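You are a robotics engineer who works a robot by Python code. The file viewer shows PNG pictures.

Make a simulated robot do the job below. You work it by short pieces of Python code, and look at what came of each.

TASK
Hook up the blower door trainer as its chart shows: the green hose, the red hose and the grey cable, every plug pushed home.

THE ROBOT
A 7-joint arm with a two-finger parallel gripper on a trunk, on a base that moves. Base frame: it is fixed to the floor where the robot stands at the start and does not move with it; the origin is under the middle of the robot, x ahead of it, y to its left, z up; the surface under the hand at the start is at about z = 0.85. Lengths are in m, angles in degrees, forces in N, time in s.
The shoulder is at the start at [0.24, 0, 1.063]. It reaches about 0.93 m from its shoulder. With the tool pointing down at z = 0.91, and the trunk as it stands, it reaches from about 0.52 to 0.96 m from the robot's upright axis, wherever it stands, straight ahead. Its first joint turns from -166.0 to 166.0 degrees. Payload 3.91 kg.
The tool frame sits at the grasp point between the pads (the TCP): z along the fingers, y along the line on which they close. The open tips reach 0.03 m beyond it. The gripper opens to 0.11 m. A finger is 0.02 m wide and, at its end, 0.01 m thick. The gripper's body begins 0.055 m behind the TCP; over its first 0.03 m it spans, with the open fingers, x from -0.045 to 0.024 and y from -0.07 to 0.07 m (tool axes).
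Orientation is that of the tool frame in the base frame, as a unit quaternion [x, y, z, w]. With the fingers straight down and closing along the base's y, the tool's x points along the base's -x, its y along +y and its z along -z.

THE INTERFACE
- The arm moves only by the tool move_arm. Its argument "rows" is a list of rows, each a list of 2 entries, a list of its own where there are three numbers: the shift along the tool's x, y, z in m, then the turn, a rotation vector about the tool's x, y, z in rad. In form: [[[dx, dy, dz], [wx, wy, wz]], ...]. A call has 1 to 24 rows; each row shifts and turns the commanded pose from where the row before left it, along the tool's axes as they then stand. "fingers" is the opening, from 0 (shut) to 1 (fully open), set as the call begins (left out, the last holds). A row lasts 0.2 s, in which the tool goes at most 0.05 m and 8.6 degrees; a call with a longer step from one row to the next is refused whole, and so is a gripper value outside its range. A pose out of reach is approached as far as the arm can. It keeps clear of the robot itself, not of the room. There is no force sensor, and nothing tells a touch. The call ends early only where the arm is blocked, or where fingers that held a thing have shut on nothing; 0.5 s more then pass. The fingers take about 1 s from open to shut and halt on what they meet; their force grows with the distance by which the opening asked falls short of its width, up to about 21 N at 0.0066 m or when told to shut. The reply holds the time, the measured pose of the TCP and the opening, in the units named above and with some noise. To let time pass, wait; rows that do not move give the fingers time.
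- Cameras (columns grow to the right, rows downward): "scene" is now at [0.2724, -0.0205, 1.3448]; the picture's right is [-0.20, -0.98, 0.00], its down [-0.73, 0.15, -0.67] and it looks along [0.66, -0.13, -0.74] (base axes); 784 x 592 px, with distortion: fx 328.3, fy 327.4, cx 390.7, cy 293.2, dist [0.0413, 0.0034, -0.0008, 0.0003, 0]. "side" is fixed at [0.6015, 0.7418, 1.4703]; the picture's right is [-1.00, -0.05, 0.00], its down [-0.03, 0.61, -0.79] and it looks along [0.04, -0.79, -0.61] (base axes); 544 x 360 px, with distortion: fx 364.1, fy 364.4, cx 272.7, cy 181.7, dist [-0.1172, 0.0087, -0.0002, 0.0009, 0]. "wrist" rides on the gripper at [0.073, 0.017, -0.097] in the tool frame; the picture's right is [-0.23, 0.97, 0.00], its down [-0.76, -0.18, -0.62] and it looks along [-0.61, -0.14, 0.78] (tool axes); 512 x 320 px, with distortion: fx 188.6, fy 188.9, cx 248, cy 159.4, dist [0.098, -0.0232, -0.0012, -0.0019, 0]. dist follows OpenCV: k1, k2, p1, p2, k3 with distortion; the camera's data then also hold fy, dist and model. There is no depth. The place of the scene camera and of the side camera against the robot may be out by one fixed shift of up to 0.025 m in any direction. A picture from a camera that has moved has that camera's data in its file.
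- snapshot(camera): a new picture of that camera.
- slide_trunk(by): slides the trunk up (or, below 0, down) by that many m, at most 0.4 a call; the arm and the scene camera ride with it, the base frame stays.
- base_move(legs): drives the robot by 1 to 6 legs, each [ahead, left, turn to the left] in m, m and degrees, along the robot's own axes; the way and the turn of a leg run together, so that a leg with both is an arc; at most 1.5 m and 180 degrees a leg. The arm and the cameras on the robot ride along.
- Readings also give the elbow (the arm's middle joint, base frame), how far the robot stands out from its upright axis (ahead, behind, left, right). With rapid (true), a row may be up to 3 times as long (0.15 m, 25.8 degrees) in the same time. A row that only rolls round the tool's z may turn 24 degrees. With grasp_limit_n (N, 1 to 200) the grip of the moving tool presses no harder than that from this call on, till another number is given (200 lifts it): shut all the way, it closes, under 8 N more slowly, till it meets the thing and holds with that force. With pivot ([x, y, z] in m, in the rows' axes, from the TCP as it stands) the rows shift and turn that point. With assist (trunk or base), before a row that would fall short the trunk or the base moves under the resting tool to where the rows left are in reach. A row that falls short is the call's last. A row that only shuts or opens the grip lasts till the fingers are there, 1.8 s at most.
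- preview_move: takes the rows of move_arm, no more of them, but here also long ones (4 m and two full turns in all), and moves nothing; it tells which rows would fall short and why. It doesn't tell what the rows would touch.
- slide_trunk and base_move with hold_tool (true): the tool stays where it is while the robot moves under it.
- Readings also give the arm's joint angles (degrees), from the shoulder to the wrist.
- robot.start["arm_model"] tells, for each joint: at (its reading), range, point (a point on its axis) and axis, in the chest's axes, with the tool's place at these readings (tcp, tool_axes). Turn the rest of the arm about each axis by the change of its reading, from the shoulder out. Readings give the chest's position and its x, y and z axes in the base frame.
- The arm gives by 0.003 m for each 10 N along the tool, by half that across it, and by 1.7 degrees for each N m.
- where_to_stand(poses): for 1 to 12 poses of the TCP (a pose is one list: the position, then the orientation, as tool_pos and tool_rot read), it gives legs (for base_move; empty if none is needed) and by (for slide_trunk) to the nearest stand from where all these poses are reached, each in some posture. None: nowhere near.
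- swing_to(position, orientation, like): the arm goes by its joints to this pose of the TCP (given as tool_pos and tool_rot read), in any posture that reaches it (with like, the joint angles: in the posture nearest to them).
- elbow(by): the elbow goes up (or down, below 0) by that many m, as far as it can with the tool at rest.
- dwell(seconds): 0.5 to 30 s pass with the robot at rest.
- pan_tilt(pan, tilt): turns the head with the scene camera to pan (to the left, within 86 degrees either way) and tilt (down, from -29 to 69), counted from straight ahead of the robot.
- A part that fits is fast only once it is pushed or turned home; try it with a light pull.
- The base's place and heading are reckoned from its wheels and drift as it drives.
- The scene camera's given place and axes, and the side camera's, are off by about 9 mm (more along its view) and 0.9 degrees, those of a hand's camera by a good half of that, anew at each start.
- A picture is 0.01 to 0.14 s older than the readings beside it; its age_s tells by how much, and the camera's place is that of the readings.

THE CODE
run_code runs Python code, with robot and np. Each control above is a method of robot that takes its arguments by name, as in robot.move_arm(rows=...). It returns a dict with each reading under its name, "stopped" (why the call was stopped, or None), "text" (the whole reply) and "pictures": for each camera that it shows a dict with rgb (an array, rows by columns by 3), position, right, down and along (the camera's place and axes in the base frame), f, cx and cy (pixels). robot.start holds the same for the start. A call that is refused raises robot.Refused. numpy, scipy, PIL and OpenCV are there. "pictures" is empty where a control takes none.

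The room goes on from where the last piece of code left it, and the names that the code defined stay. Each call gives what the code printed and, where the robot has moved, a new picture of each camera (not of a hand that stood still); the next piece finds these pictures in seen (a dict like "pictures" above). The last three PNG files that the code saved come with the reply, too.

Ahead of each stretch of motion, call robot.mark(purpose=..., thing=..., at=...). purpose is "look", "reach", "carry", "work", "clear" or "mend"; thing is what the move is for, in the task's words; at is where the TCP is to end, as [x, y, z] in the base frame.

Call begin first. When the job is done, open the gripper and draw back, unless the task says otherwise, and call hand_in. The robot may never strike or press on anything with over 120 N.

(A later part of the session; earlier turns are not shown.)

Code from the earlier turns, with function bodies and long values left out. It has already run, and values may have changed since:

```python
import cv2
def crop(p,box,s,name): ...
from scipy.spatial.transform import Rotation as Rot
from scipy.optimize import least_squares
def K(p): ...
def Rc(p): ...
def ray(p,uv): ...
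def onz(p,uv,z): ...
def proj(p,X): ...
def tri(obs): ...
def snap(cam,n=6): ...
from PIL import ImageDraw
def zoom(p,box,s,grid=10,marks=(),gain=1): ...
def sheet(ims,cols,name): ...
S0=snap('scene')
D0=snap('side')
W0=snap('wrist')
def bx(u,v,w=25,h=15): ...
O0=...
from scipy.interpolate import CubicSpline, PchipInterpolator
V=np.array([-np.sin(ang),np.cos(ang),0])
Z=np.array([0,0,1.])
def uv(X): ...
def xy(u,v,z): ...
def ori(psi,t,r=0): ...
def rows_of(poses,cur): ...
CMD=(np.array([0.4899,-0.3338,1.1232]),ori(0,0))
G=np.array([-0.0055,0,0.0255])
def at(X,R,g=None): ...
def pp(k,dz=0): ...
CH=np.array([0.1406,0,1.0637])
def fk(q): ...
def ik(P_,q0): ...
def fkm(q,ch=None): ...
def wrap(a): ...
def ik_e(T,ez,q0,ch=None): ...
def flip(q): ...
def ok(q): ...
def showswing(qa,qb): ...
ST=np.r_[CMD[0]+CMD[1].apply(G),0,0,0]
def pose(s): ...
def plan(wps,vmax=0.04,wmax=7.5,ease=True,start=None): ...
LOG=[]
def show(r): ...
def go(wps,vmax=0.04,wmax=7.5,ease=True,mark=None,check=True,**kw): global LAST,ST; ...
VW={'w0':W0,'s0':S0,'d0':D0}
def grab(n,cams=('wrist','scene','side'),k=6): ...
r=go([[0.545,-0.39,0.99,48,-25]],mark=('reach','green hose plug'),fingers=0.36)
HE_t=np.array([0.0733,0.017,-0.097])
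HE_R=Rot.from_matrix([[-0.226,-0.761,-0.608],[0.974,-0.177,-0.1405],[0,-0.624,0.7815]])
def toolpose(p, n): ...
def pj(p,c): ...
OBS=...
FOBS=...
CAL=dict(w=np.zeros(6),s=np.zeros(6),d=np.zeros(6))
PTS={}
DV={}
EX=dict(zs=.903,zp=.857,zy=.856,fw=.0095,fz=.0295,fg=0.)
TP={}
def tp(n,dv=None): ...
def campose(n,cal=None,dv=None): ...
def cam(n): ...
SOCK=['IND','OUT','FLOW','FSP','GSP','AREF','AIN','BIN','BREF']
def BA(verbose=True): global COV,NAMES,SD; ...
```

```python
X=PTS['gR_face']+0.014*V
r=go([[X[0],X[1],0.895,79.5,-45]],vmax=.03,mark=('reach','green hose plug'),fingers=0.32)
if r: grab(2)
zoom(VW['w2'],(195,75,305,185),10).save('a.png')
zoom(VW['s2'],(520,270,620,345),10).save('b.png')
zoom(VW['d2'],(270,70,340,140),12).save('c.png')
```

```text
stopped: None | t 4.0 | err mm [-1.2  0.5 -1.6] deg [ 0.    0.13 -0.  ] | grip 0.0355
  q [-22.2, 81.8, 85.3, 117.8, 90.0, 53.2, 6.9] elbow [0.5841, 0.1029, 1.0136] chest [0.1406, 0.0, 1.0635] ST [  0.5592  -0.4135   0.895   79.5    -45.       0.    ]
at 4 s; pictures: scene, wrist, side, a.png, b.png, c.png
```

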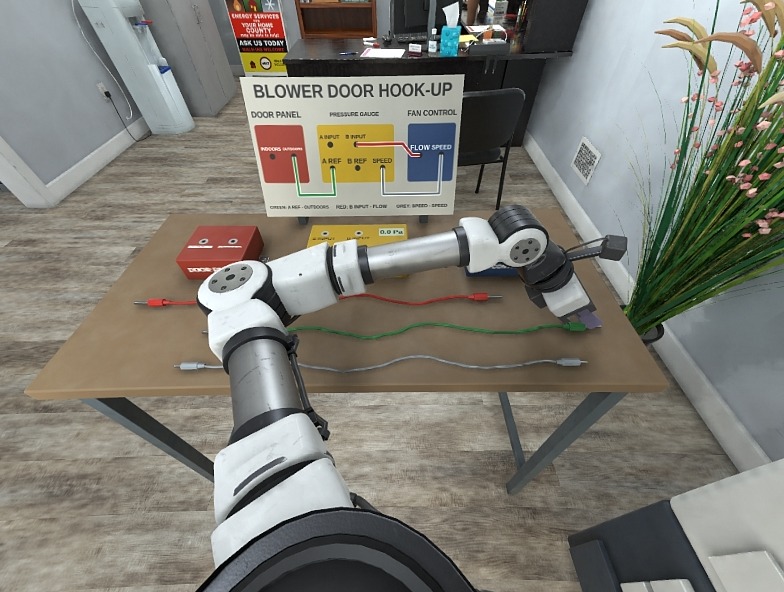

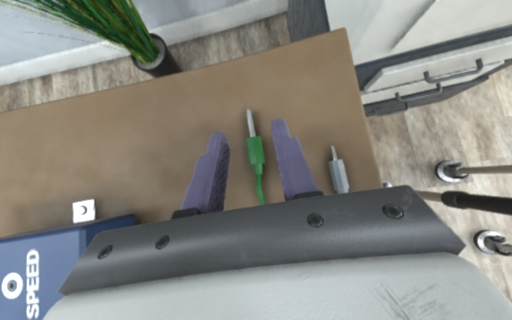

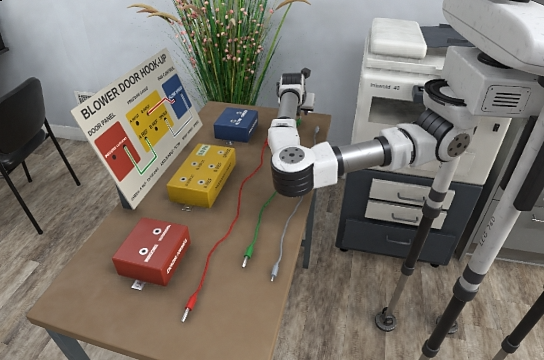

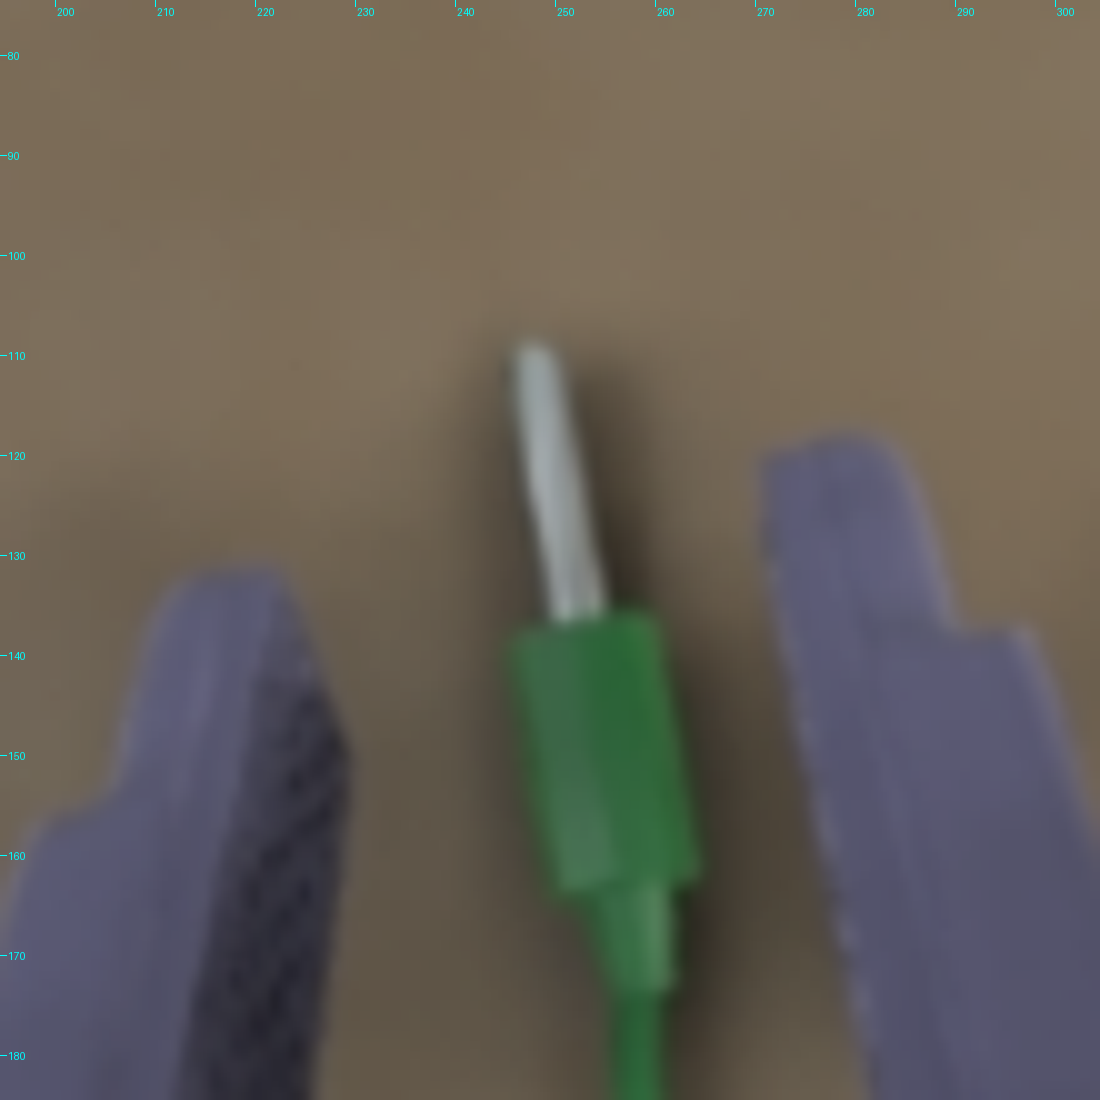

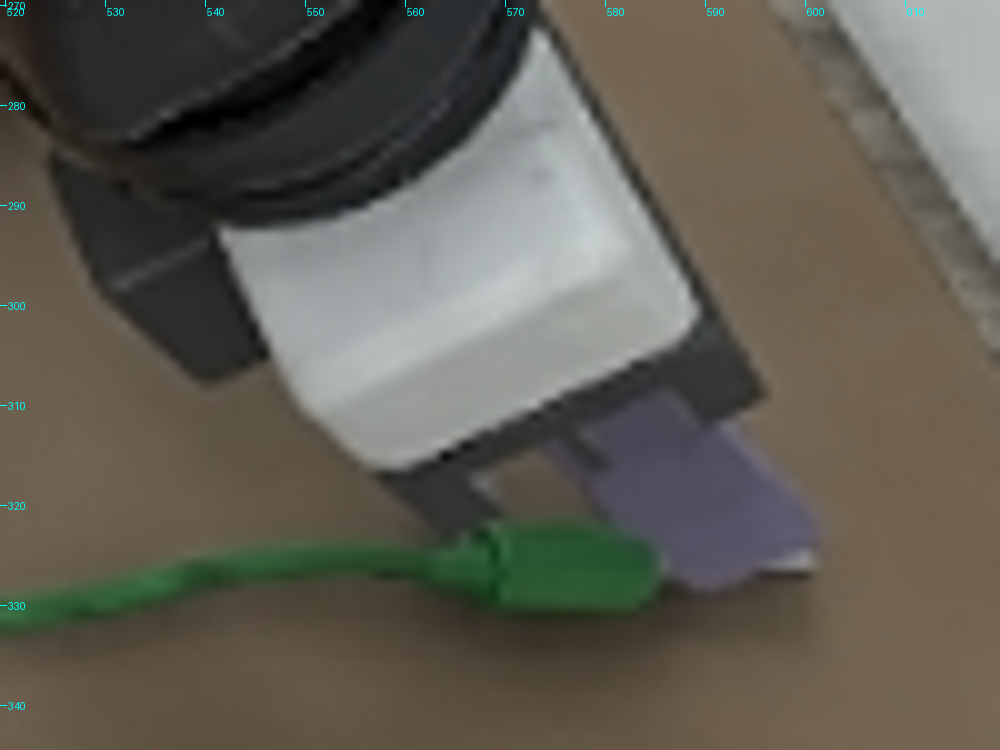

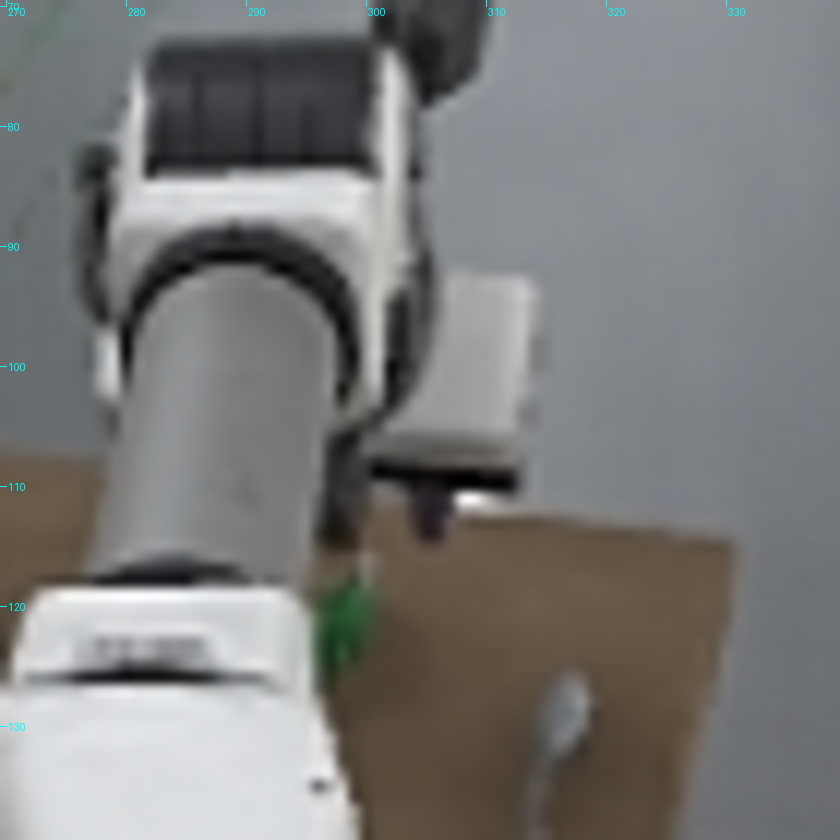

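```python
def cmp(n):
    w=VW['w'+str(n)];Rw=Rot.from_matrix(Rc(w))*HE_R.inv();tw=w['position']-w['cmd'][1].apply(HE_t);c=w['cmd']
    print(n,'tool',((w['tool'][0]-c[0])*1000).round(1),np.degrees((w['tool'][1]*c[1].inv()).as_rotvec()).round(2),'cam',((tw-c[0])*1000).round(1),np.degrees((Rw*c[1].inv()).as_rotvec()).round(2),end=' ')
    if 'q' in w:
        p,R,_,_=fkm(np.array(w['q']),w['chest']);print('fk',((p-c[0])*1000).round(1),np.degrees((Rot.from_matrix(R)*c[1].inv()).as_rotvec()).round(2))
    else: print()
for n in range(3):cmp(n)
def cz(n,u,v,h=15,s=10,**k):
    im=zoom(VW[n],(int(u-h),int(v-h),int(u+h),int(v+h)),s,grid=5 if s>=10 else 10,**k);ImageDraw.Draw(im).text((im.width-30,im.height-14),n,fill='yellow');return im
sheet([cz('w2',15,286),cz('w2',84,211),cz('w2',334,157),cz('w2',346,28),cz('w1',244,15),cz('w1',167,215),cz('w1',54,225),cz('w0',148,48),cz('w0',238,177),cz('s0',668,385),cz('s2',560,209),cz('d0',330,114),cz('d0',210,101),cz('s0',25,392),cz('s0',168,214),cz('d0',27,314)],4,'a.png')
```

```text
0 tool [-0.4  0.4 -0.4] [ 0.    0.   -0.11] cam [-0.3  0.2 -0.1] [ 0.    0.03 -0.07] 
1 tool [-0.2 -0.3  0.2] [-0.27  0.06  0.06] cam [-1.3  0.5  0.5] [-0.24  0.05  0.01] fk [-0.2  0.   0.7] [-0.26  0.02  0.03]
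2 tool [-1.2  0.5 -1.6] [ 0.    0.13 -0.  ] cam [-0.1 -0.6 -1.1] [-0.01  0.08 -0.07] fk [-0.1  0.7 -0.1] [ 0.03  0.19 -0.01]
at 4 s; pictures: a.png
```

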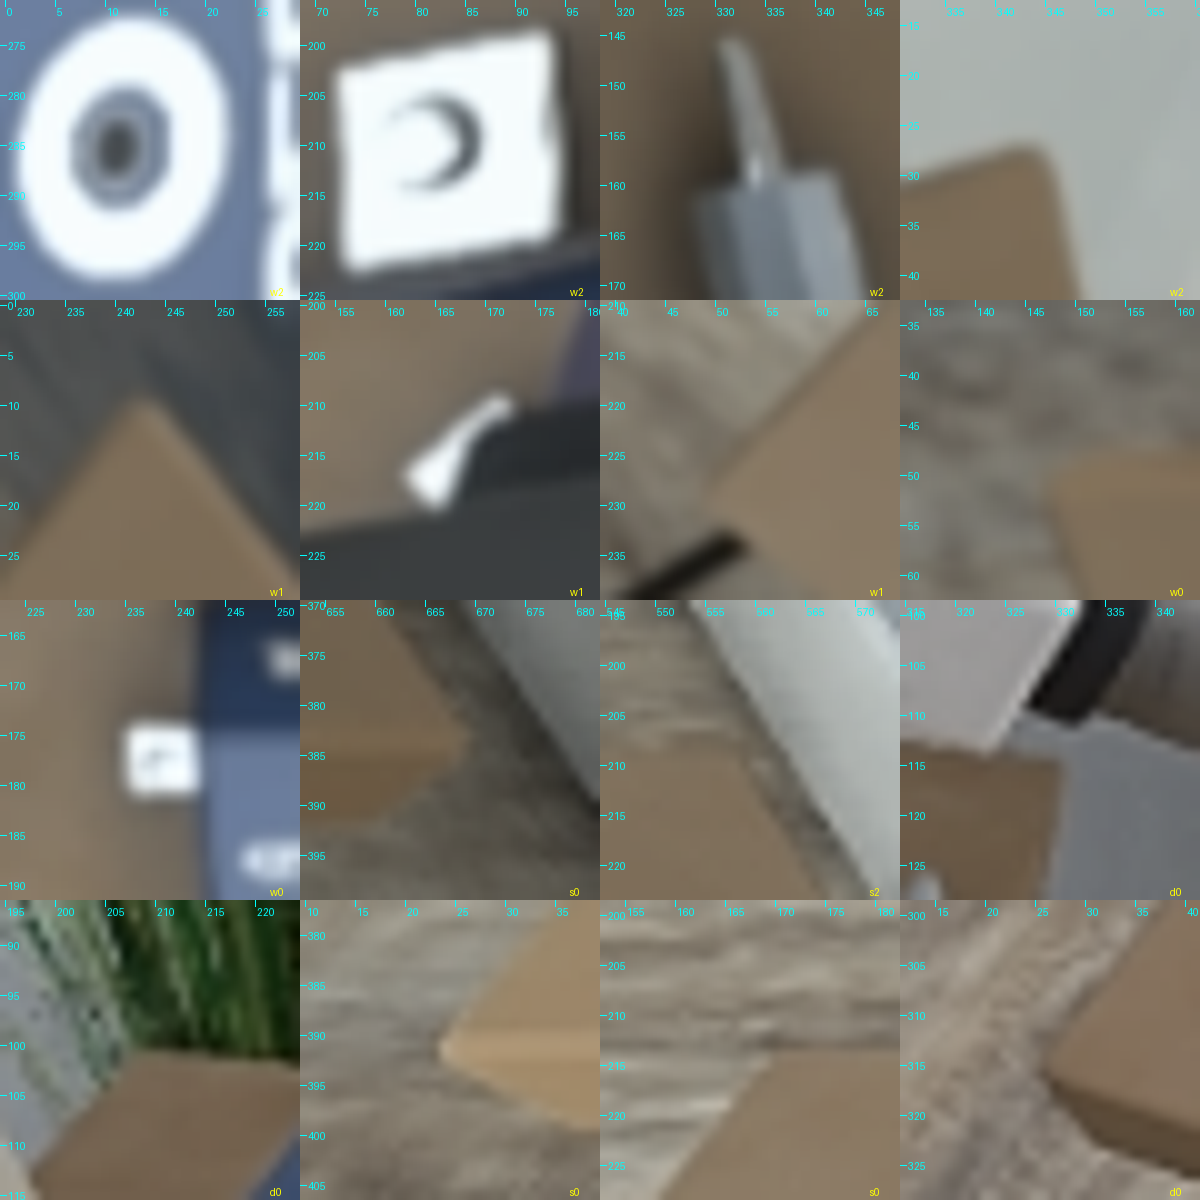

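```python
def toolpose(p,n):
    w=VW['w'+n[1:]];Rs=[w['tool'][1],Rot.from_matrix(Rc(w))*HE_R.inv()];ts=[w['tool'][0]];wt=[1]
    if 'q' in w:
        a,R,_,_=fkm(np.array(w['q']),w['chest']);Rs.append(Rot.from_matrix(R));ts.append(a);wt.append(1)
    else: Rs.append(w['cmd'][1])
    R=Rot.concatenate(Rs).mean();ts.append(w['position']-R.apply(HE_t));wt.append(1)
    if not w.get('loaded'): ts.append(w['cmd'][0]);wt.append(1)
    return np.average(ts,0,wt),R
TP.clear()
OBS+=[('FSP','w2',(11.4,285.2),.3),('yR_tip','w2',(331.4,145.0),.5),('yR_face','w2',(335.1,159.8),.5),('gR_tip','w2',(247.7,108.5),.5),('gR_face','w2',(252.4,136.4),.5),
('tab1','w2',(71.8,202.2),.5),('tab2','w2',(93.6,198.3),.5),('tab1','w0',(235.2,181),.5),('tab2','w0',(234.9,174),.5),('tab1','w1',(161.7,217),.7),('tab2','w1',(171.3,208.6),.7),
('cFR','w2',(344.5,26.5),1),('cFR','w1',(242.7,8.6),1),('cFR','w0',(146.2,49),1),('cFR','s0',(670,384),1),('cFR','d0',(330.8,114.5),1),
('cBR','w1',(47.5,230),1),('cBR','s0',(557,208.3),1),('cBR','d0',(207.8,100),1),('cBL','s0',(170,213.5),1),('cBL','d0',(25,315),1)]
FOBS+=[('w2',-1,-1,(229.8,150)),('w2',1,-1,(222.6,131)),('w2',1,1,(270.1,120))]
BA()
c=cam('w2');zp=EX['zp']
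for a,b in [((245.3,138),(260,135.3)),((250.3,164),(264.6,161.7)),((249.5,136),(255.2,135)),((252.4,136.4),(257.4,163)),((257.4,163),(258.8,173.5)),((256,180),(260.7,180)),((327.9,161),(342,158.7)),((333,159),(337.3,158.3))]:
    print(np.linalg.norm(onz(c,a,zp)-onz(c,b,zp)).round(4))
```

```text
rms 0.38 big []
{'zs': (np.float64(0.9051), np.float64(1.5)), 'zp': (np.float64(0.8578), np.float64(1.4)), 'zy': (np.float64(0.8564), np.float64(1.4)), 'fw': (np.float64(0.0096), np.float64(0.2)), 'fz': (np.float64(0.0292), np.float64(0.5)), 'fg': (np.float64(0.0006), np.float64(0.3))}
w [ 3.6  0.2 -1.6] [-0.13 -0.04  0.33] +- [0.8 0.4 1. ]
s [ 1.6 -7.1 -6.8] [ 0.67 -0.31  0.03] +- [3.  3.1 3.4]
d [-0.1 -2.5 -3.1] [-0.09  0.39 -0.23] +- [5.6 5.7 5.6]
AIN [0.864  0.0049 0.9051] [0.8486 0.1623 0.9051] [2.7 2.5 1.5]
AREF [0.8147 0.0141 0.9051] [0.7985 0.1623 0.9051] [2.5 2.4 1.5]
BIN [ 0.8505 -0.0664  0.9051] [0.8484 0.0897 0.9051] [2.4 2.3 1.5]
BREF [ 0.8011 -0.0564  0.9051] [0.798  0.0906 0.9051] [2.2 1.9 1.5]
FLOW [ 0.7768 -0.3171  0.9051] [ 0.8215 -0.1702  0.9051] [1.6 1.  1.5]
FSP [ 0.7654 -0.3765  0.9051] [ 0.8212 -0.2307  0.9051] [1.5 0.8 1.5]
GSP [ 0.7873 -0.1271  0.9051] [0.7972 0.0185 0.9051] [2.  1.6 1.5]
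IND [0.888  0.2535 0.9051] [0.8269 0.4111 0.9051] [3.5 3.4 1.5]
OUT [0.8766 0.1944 0.9051] [0.8265 0.3509 0.9051] [3.3 3.  1.5]
cBL [1.1081 0.3929 0.846 ] [1.018  0.5882 0.846 ] [5.4 4.8 3.3]
cBR [ 0.9178 -0.5869  0.8491] [ 1.0094 -0.4098  0.8491] [4.8 3.6 4. ]
cFR [ 0.436  -0.4969  0.8468] [ 0.5192 -0.4091  0.8468] [0.9 1.3 2. ]
gL_face [0.6791 0.2144 0.8578] [0.6286 0.3346 0.8578] [2.9 3.1 1.5]
gL_tip [0.6839 0.2406 0.8578] [0.6286 0.3612 0.8578] [3.  3.3 1.5]
gR_face [ 0.5569 -0.4277  0.8579] [ 0.6255 -0.3191  0.8579] [0.5 0.7 1.5]
gR_tip [ 0.5516 -0.4562  0.8578] [ 0.6255 -0.348   0.8578] [0.5 0.7 1.5]
rL_face [0.7782 0.352  0.8579] [0.701  0.488  0.8579] [3.6 3.9 1.5]
rL_tip [0.7835 0.3782 0.8577] [0.7014 0.5146 0.8577] [3.7 4.1 1.5]
rR_face [ 0.6587 -0.2888  0.8578] [ 0.7003 -0.1639  0.8578] [1.5 1.2 1.5]
rR_tip [ 0.6536 -0.3181  0.8578] [ 0.7006 -0.1936  0.8578] [1.4 1.2 1.5]
tab1 [ 0.7665 -0.4351  0.8515] [ 0.833  -0.2881  0.8515] [5.  1.4 4.6]
tab2 [ 0.7433 -0.4305  0.85  ] [ 0.8093 -0.2879  0.85  ] [5.1 1.5 5.2]
yL_face [0.6191 0.2614 0.8564] [0.5611 0.3698 0.8564] [3.  3.4 1.5]
yL_tip [0.6214 0.273  0.8564] [0.5613 0.3817 0.8564] [3.1 3.5 1.5]
yR_face [ 0.4944 -0.379   0.8564] [ 0.5552 -0.2825  0.8564] [0.6 0.6 1.5]
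yR_tip [ 0.4919 -0.3926  0.8563] [ 0.5552 -0.2963  0.8563] [0.6 0.7 1.5]
0.0149
0.0142
0.0058
0.0269
0.0103
0.0046
0.0119
0.0036
at 4 s; pictures: none, as the robot has not moved
```

```python
X=PTS['gR_face']+0.019*V
r=go([[X[0],X[1],0.858]],vmax=.012,mark=('reach','green hose plug'))
if r: grab(3);cmp(3)
zoom(VW['w3'],(195,75,305,185),10).save('a.png')
zoom(VW['s3'],(520,285,620,360),10).save('b.png')
```

```text
stopped: None | t 7.1 | err mm [ 0.1 -2.5  4.8] deg [-0.69  0.    0.  ] | grip 0.0366
  q [2.2, 96.0, 90.6, 100.2, 84.4, 87.6, 77.8] elbow [0.5933, -0.049, 1.0982] chest [0.1385, 0.0006, 1.063] ST [ 0.5603 -0.409   0.858   0.      0.      0.    ]
3 tool [ 0.1 -2.5  4.8] [-0.69  0.    0.  ] cam [-0.6 -0.1  6.1] [-0.76 -0.07 -0.12] fk [-2.1 -1.4  5.1] [-0.78 -0.04 -0.09]
at 7 s; pictures: scene, wrist, side, a.png, b.png
```

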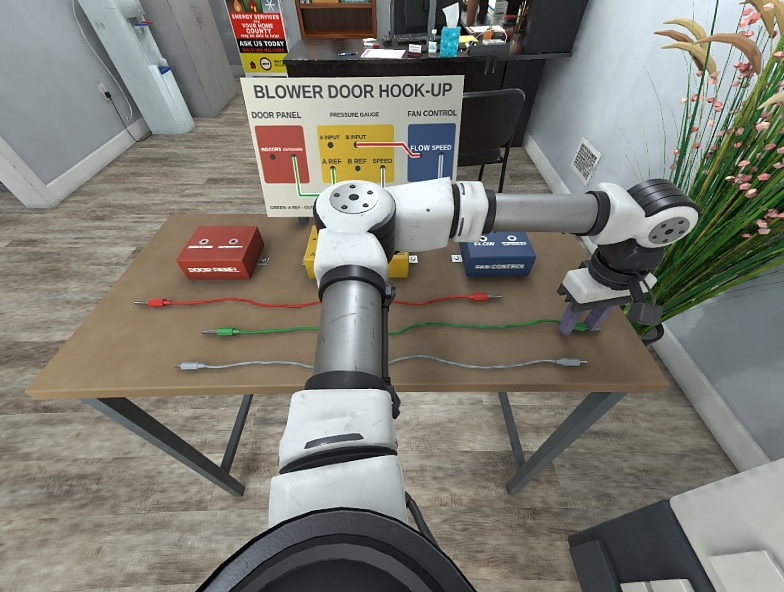

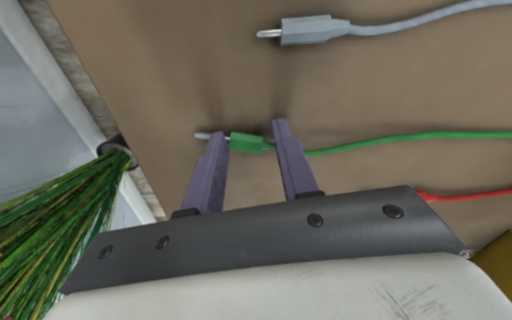

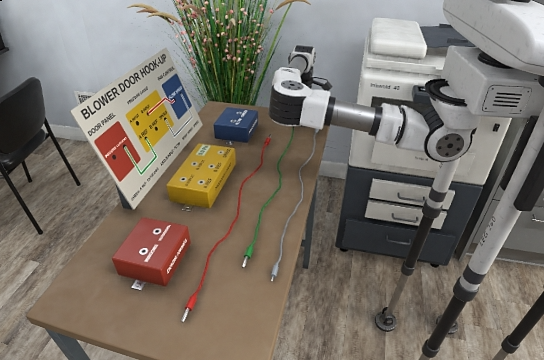

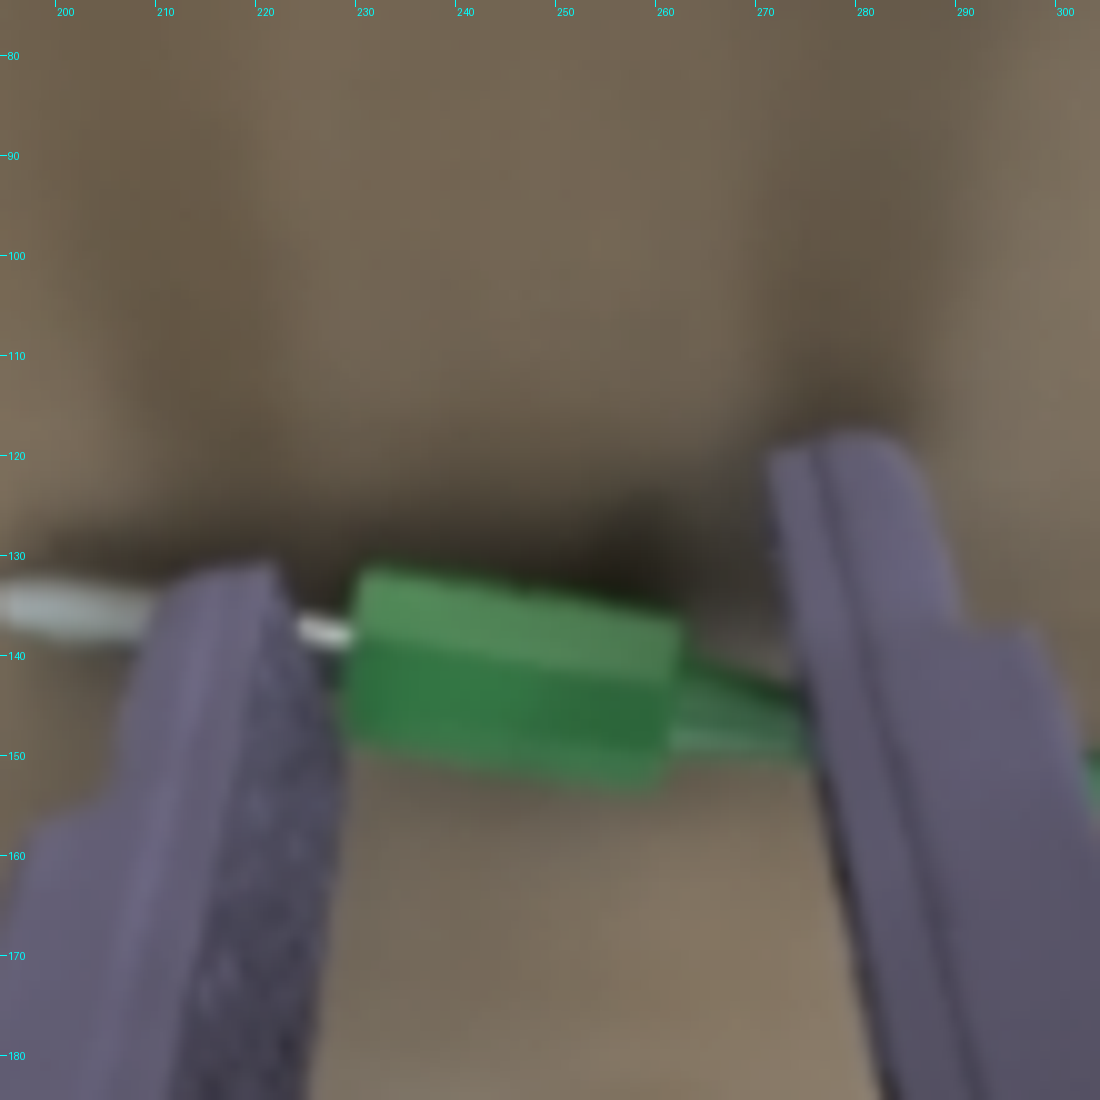

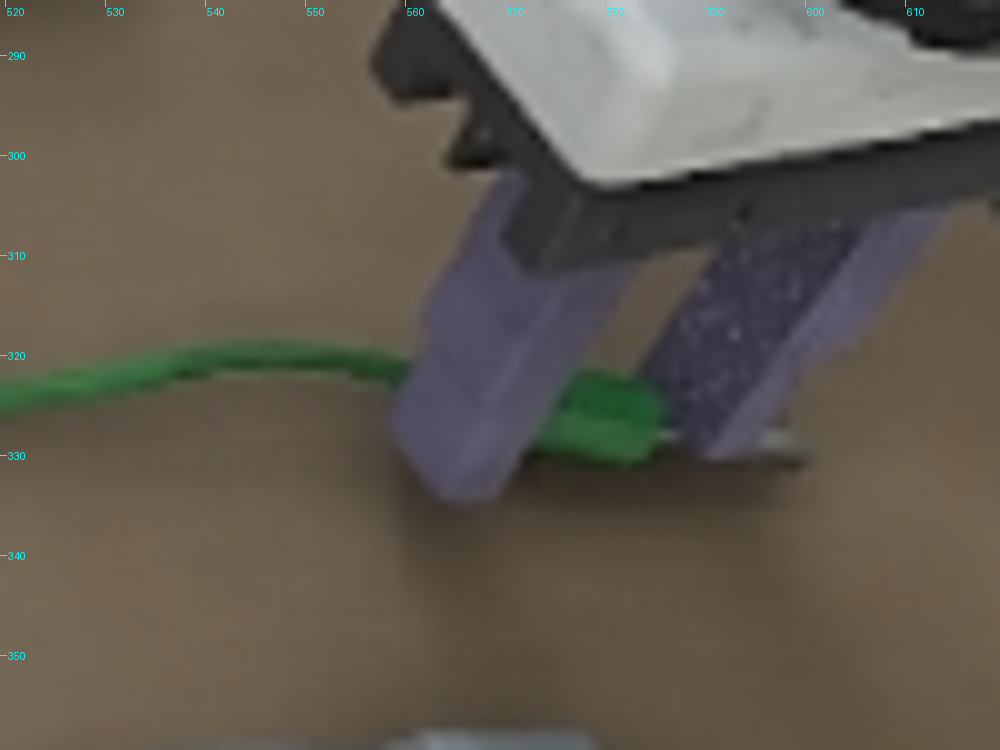

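```python
_plan=plan
def plan(wps,vmax=0.04,wmax=7.5,ease=True,start=None):
    prev=ST if start is None else start;full=[]
    for w in wps:
        prev=np.r_[w,prev[len(w):]];full.append(prev)
    return _plan(full,vmax,wmax,ease,start)
VW['w3']['loaded']=True
print(LAST['robot x, y, heading'],LAST['chest axes'])
c=cam('w3');a=onz(c,(229.7,139.5),.857);b=onz(c,(261.5,145),.857);d=(b-a)/np.linalg.norm(b-a);psi=np.degrees(np.arctan2(d[1],d[0]));X=a+0.019*d
print(a,b,psi)
wp=[[ST[0],ST[1],0.884],[X[0],X[1],0.888,psi,-45]]
Sx=plan(wp,vmax=.015);print(Sx)
assert 55<psi<95 and abs(Sx[1,3])<1e-6
r=go(wp,vmax=.015,mark=('mend','green hose plug'),fingers=0.32)
if r: grab(4);cmp(4);print(LAST['robot x, y, heading'],LAST['chest axes'])
zoom(VW['w4'],(195,75,305,185),10).save('a.png')
zoom(VW['s4'],(520,285,620,360),10).save('b.png')
```

```text
[-0.0024, -0.0027, -0.0] [[1.0, -0.0001, 0.0008], [0.0001, 1.0, -0.0005], [-0.0008, 0.0005, 1.0]]
[ 0.5551 -0.4276  0.857 ] [ 0.5663 -0.4033  0.857 ] 65.26444994558771
[[  0.5603  -0.409    0.8651   0.       0.       0.    ]
 [  0.5603  -0.409    0.8793   0.       0.       0.    ]
 [  0.5605  -0.4091   0.8859   3.86    -2.6615   0.    ]
 [  0.5607  -0.4092   0.8867   9.7078  -6.6935   0.    ]
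 [  0.561   -0.4093   0.8872  15.5559 -10.7259   0.    ]
 [  0.5612  -0.4095   0.8874  21.4041 -14.7582   0.    ]
 [  0.5615  -0.4096   0.8876  27.2521 -18.7904   0.    ]
 [  0.5617  -0.4097   0.8878  33.0999 -22.8225   0.    ]
 [  0.5619  -0.4098   0.8879  38.9484 -26.855    0.    ]
 [  0.5622  -0.4099   0.8879  44.7963 -30.8872   0.    ]
 [  0.5624  -0.41     0.888   50.644  -34.9192   0.    ]
 [  0.5627  -0.4101   0.888   56.4921 -38.9514   0.    ]
 [  0.5629  -0.4103   0.888   62.3402 -42.9837   0.    ]
 [  0.563   -0.4103   0.888   65.2644 -45.       0.    ]]
stopped: None | t 10.3 | err mm [-0.5 -0.5 -0.9] deg [0.   0.02 0.25] | grip 0.0356
  q [-20.1, 79.9, 84.1, 110.1, 76.5, 58.8, 30.0] elbow [0.584, 0.0878, 1.0022] chest [0.1399, 0.0001, 1.0632] ST [  0.563   -0.4103   0.888   65.2644 -45.       0.    ]
4 tool [-0.5 -0.5 -0.9] [0.   0.02 0.25] cam [-1.9 -0.7 -0.3] [0.02 0.05 0.24] fk [-2.2 -0.5  0. ] [0.12 0.08 0.17]
[-0.0024, -0.0027, -0.0] [[1.0, 0.0, 0.0001], [0.0, 1.0, -0.0001], [-0.0001, 0.0001, 1.0]]
at 10 s; pictures: scene, wrist, side, a.png, b.png
```

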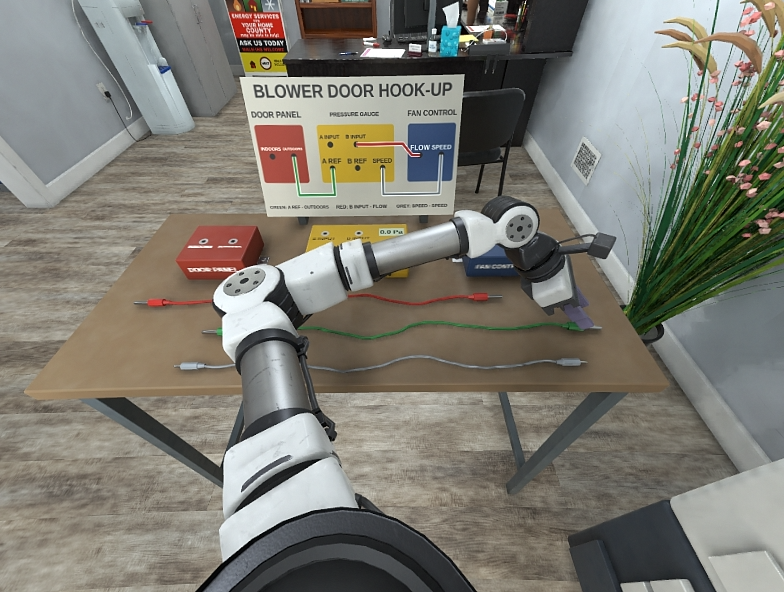

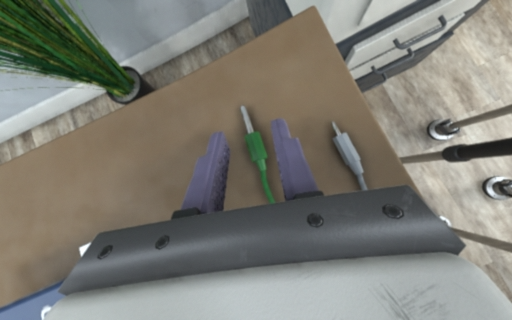

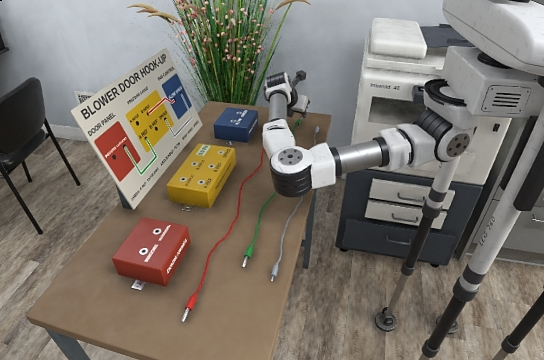

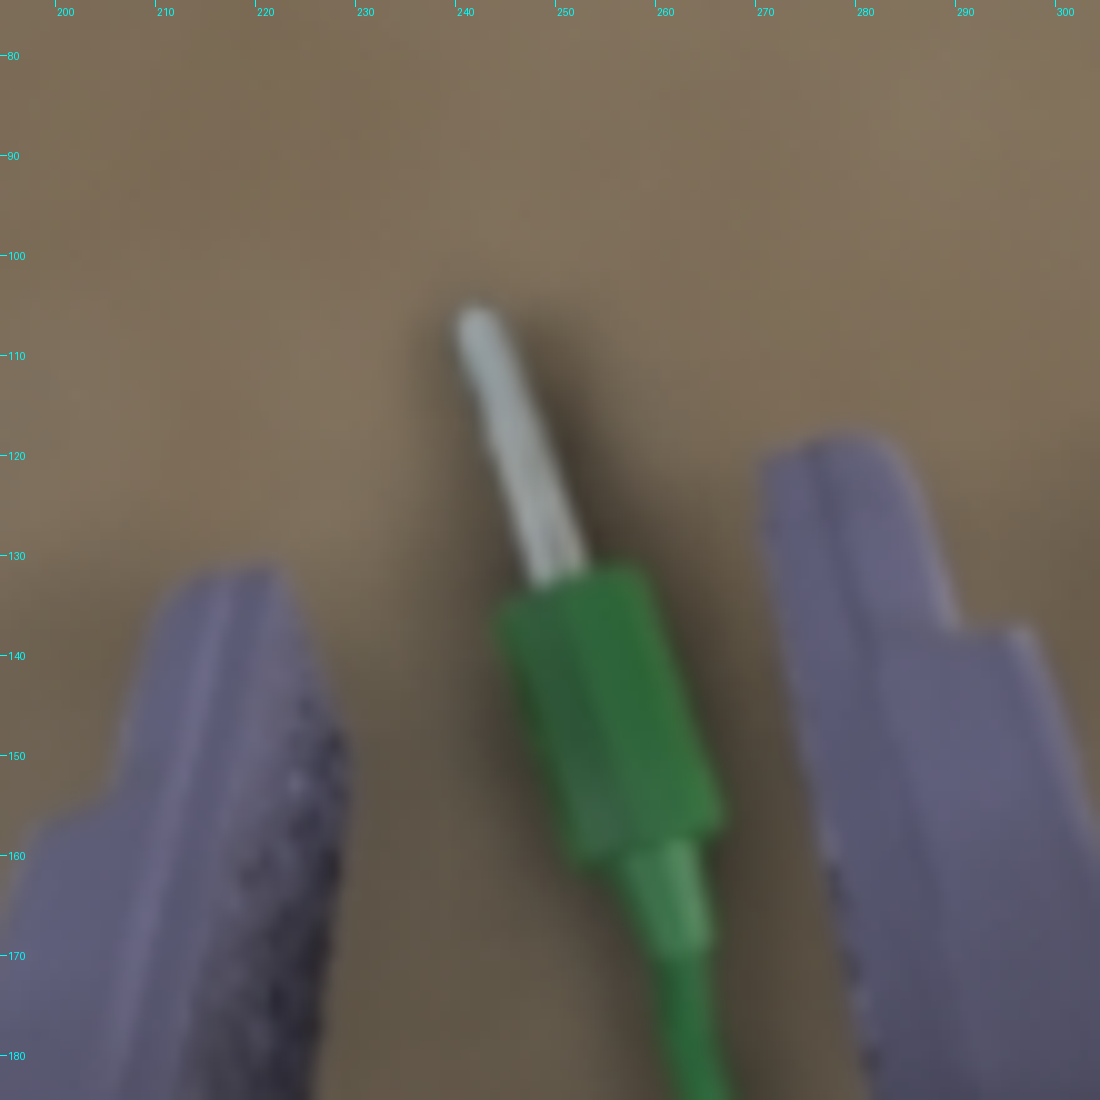

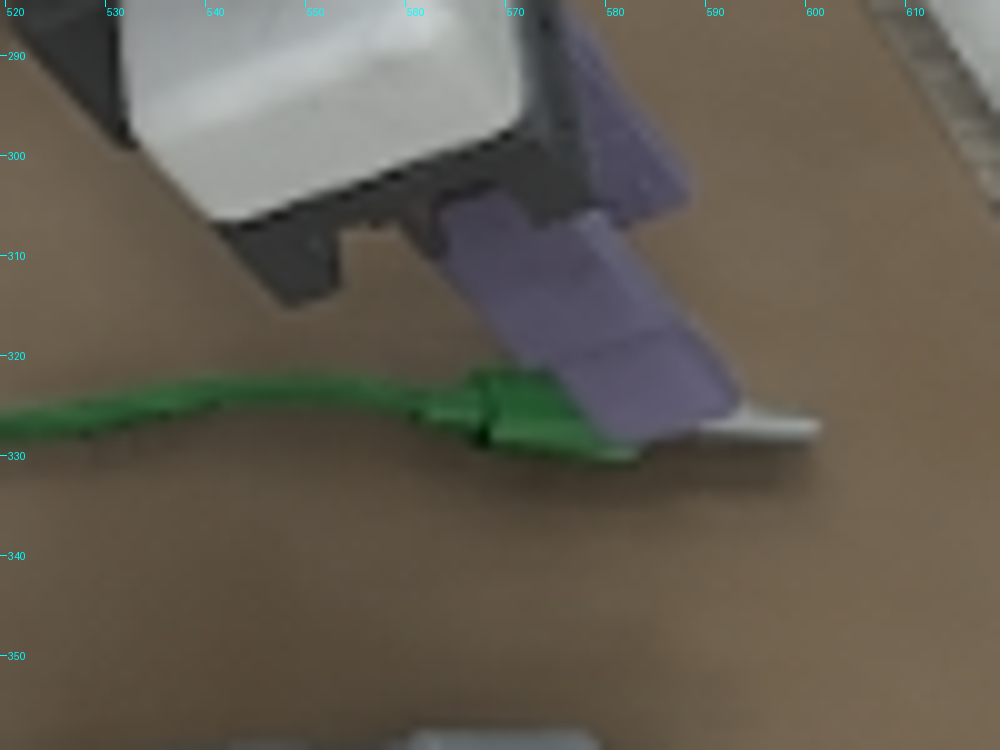

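```python
sheet([cz('w3',268,34,20),cz('w4',338,132,20),cz('w4',314,20,20),cz('w4',83,250,20)],2,'a.png')
def plugpose(n,tip,face,back,z):
    c=cam(n);t,a,b=[onz(c,u,z) for u in (tip,face,back)];d=(b-t)/np.linalg.norm(b-t);psi=np.degrees(np.arctan2(d[1],d[0]))
    print('tip',t,'face',a,'back',b,'psi',psi,'pin',np.linalg.norm(a-t).round(4),'body',np.linalg.norm(a-b).round(4));return a,d,psi
a,d,psi=plugpose('w4',(241.7,105),(250.7,132.7),(259.6,159.3),.8575)
```

```text
tip [ 0.5478 -0.4549  0.8575] face [ 0.556  -0.4271  0.8575] back [ 0.5635 -0.4011  0.8575] psi 73.7379080941066 pin 0.029 body 0.0271
at 10 s; pictures: a.png
```

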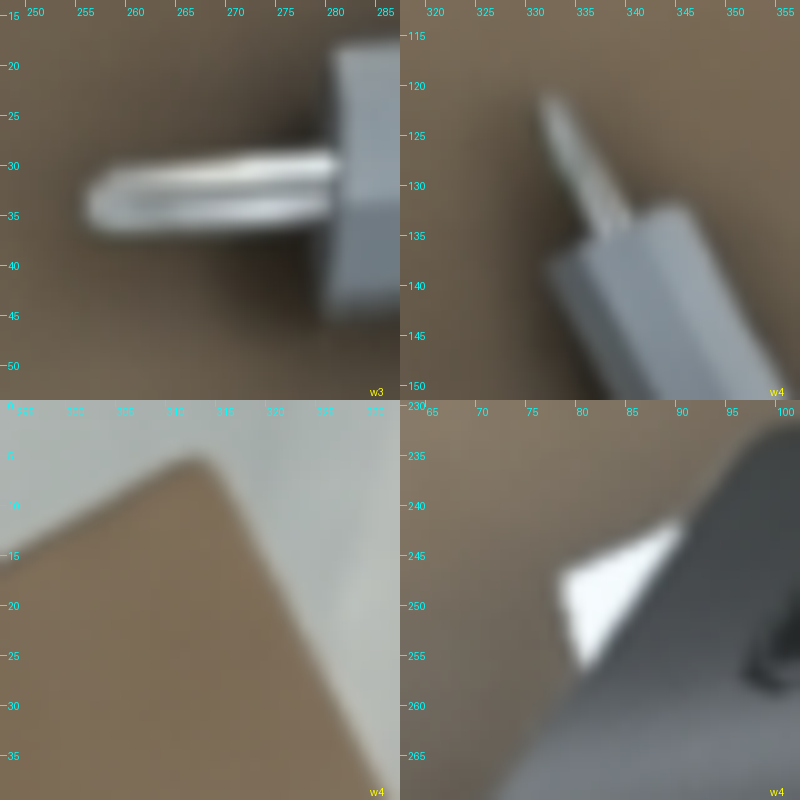

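```python
OBS+=[('yR_tip','w3',(255.7,33.8),.6),('yR_face','w3',(280.8,31.7),.6),('yR_tip','w4',(332.3,120.8),.5),('yR_face','w4',(338.9,134.3),.5),('cFR','w4',(312.8,4),1),('tab1','w4',(78.2,246.7),.5)]
BA(False);print(CAL['w'],PTS['yR_face'])
a,d,psi=plugpose('w4',(241.7,105),(250.7,132.7),(259.6,159.3),EX['zp'])
X=a+0.019*d;z=float(np.clip(EX['zp'],.857,.859))
r=go([[X[0],X[1],0.872,psi,-45],[X[0],X[1],z,psi,-45]],vmax=.012,mark=('reach','green hose plug'))
if r: grab(5);cmp(5)
zoom(VW['w5'],(195,75,305,185),10).save('a.png')
zoom(VW['s5'],(520,285,620,360),10).save('b.png')
```

```text
rms 0.39 big []
{'zs': (np.float64(0.9051), np.float64(1.2)), 'zp': (np.float64(0.858), np.float64(1.0)), 'zy': (np.float64(0.8568), np.float64(0.9)), 'fw': (np.float64(0.0096), np.float64(0.2)), 'fz': (np.float64(0.0291), np.float64(0.5)), 'fg': (np.float64(0.0006), np.float64(0.3))}
[ 0.0035  0.0001 -0.0018 -0.003  -0.0001  0.0058] [ 0.4942 -0.3788  0.8567]
tip [ 0.548  -0.4546  0.858 ] face [ 0.5563 -0.4269  0.858 ] back [ 0.5637 -0.4009  0.858 ] psi 73.70631909907073 pin 0.0289 body 0.027
stopped: None | t 11.5 | err mm [ 0.1  1.  -1.1] deg [ 0.16  0.05 -0.1 ] | grip 0.0356
  q [-22.6, 79.5, 89.2, 114.5, 85.8, 51.9, 19.0] elbow [0.5792, 0.1045, 0.999] chest [0.1399, 0.0001, 1.0632] ST [  0.5616  -0.4086   0.858   73.7063 -45.       0.    ]
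5 tool [ 0.1  1.  -1.1] [ 0.16  0.05 -0.1 ] cam [ 0.4  0.1 -0.8] [ 0.07 -0.03 -0.14] fk [-0.3 -0.1 -0.8] [ 0.1   0.08 -0.04]
at 12 s; pictures: scene, wrist, side, a.png, b.png
```

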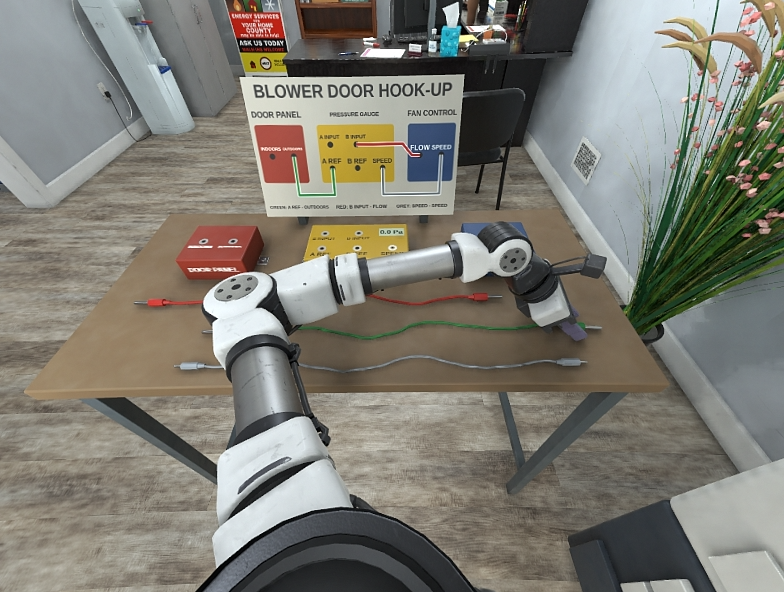

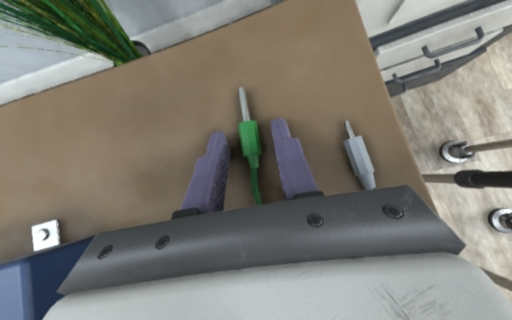

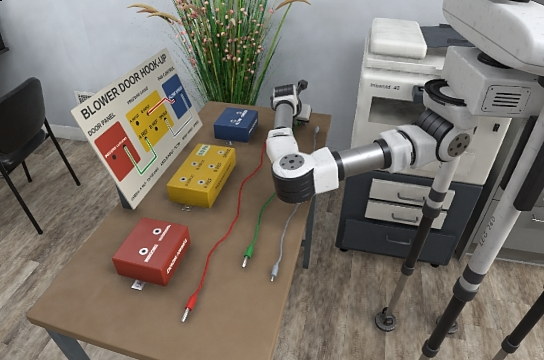

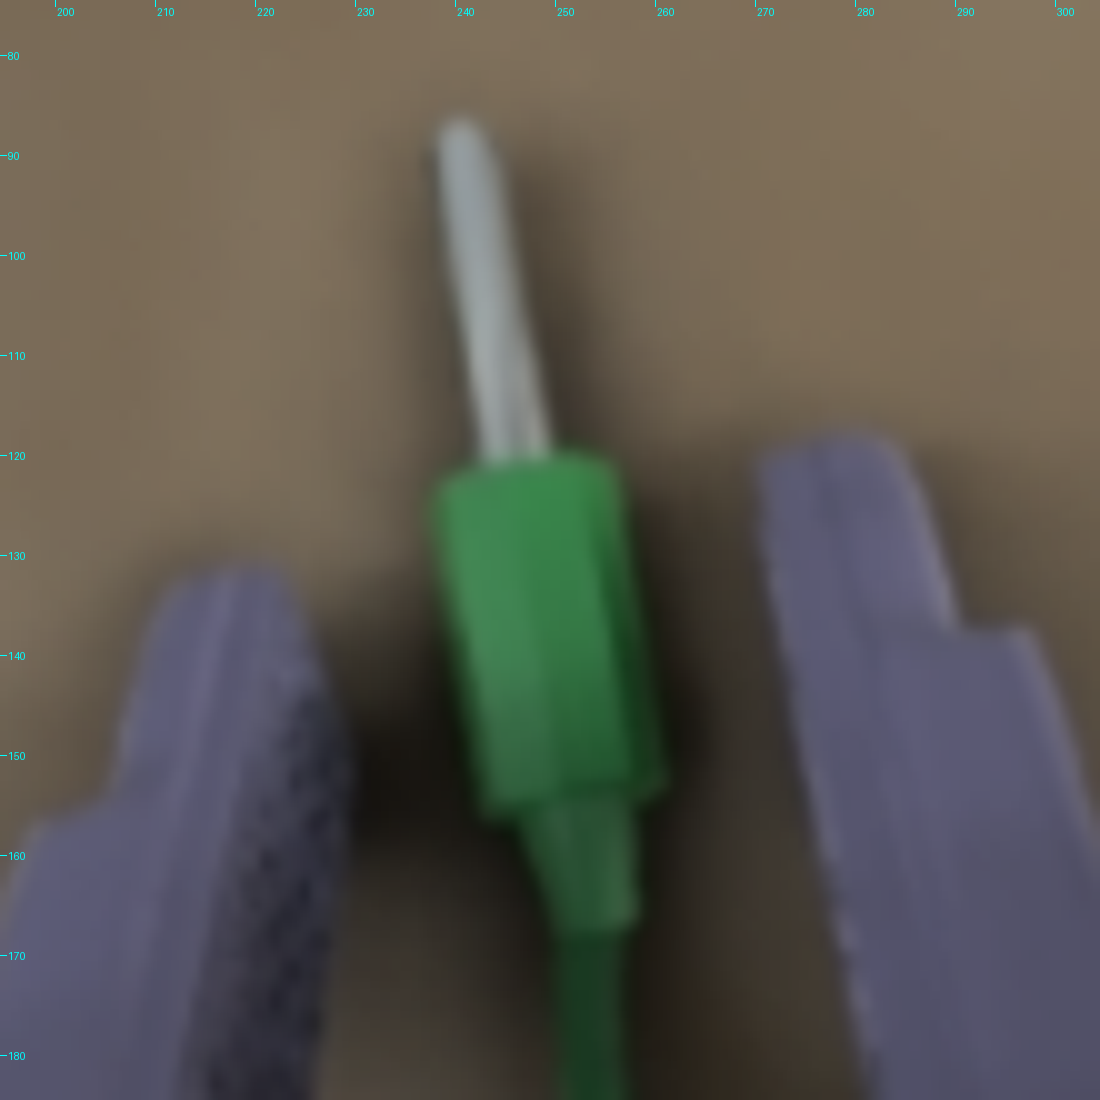

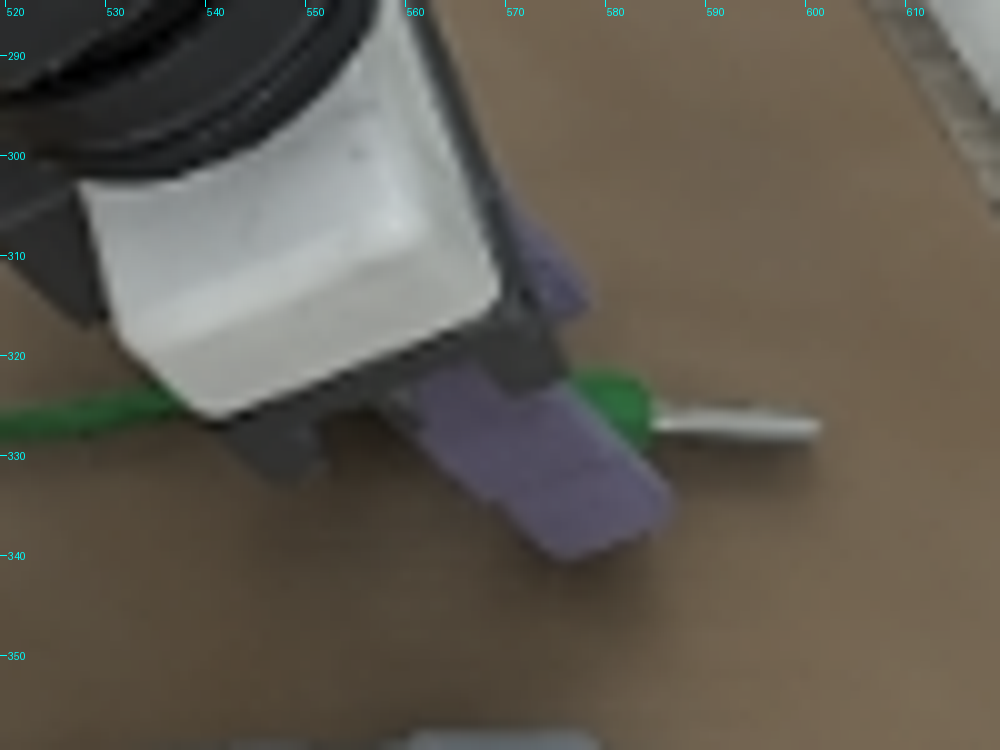

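```python
def grip(f,mark,**kw):
    global LAST
    robot.mark(purpose=mark[0],thing=mark[1],at=pose(ST)[0].tolist())
    LAST=robot.move_arm(rows=[[[0,0,0],[0,0,0]]],fingers=f,**kw);show(LAST);return LAST
grip(0,('reach','green hose plug'));grab(6);VW['w6']['loaded']=True;cmp(6)
zoom(VW['w6'],(195,75,305,185),10).save('a.png')
zoom(VW['s6'],(520,285,620,360),10).save('b.png')
sheet([cz('w5',350,130,20),cz('w5',46,235,20),cz('s5',324,241,20),cz('s5',358,241,20)],2,'c.png')
```

```text
stopped: None | t 12.3 | err mm [ 0.1  1.  -1.2] deg [ 0.16  0.05 -0.1 ] | grip 0.0129
  q [-22.6, 79.5, 89.2, 114.5, 85.8, 52.0, 19.0] elbow [0.5792, 0.1045, 0.999] chest [0.1399, 0.0001, 1.0632] ST [  0.5616  -0.4086   0.858   73.7063 -45.       0.    ]
6 tool [ 0.1  1.  -1.2] [ 0.16  0.05 -0.1 ] cam [ 0.5  0.1 -0.9] [ 0.07 -0.03 -0.14] fk [-0.4  0.2 -1.1] [ 0.19  0.08 -0.06]
at 12 s; pictures: scene, wrist, side, a.png, b.png, c.png
```

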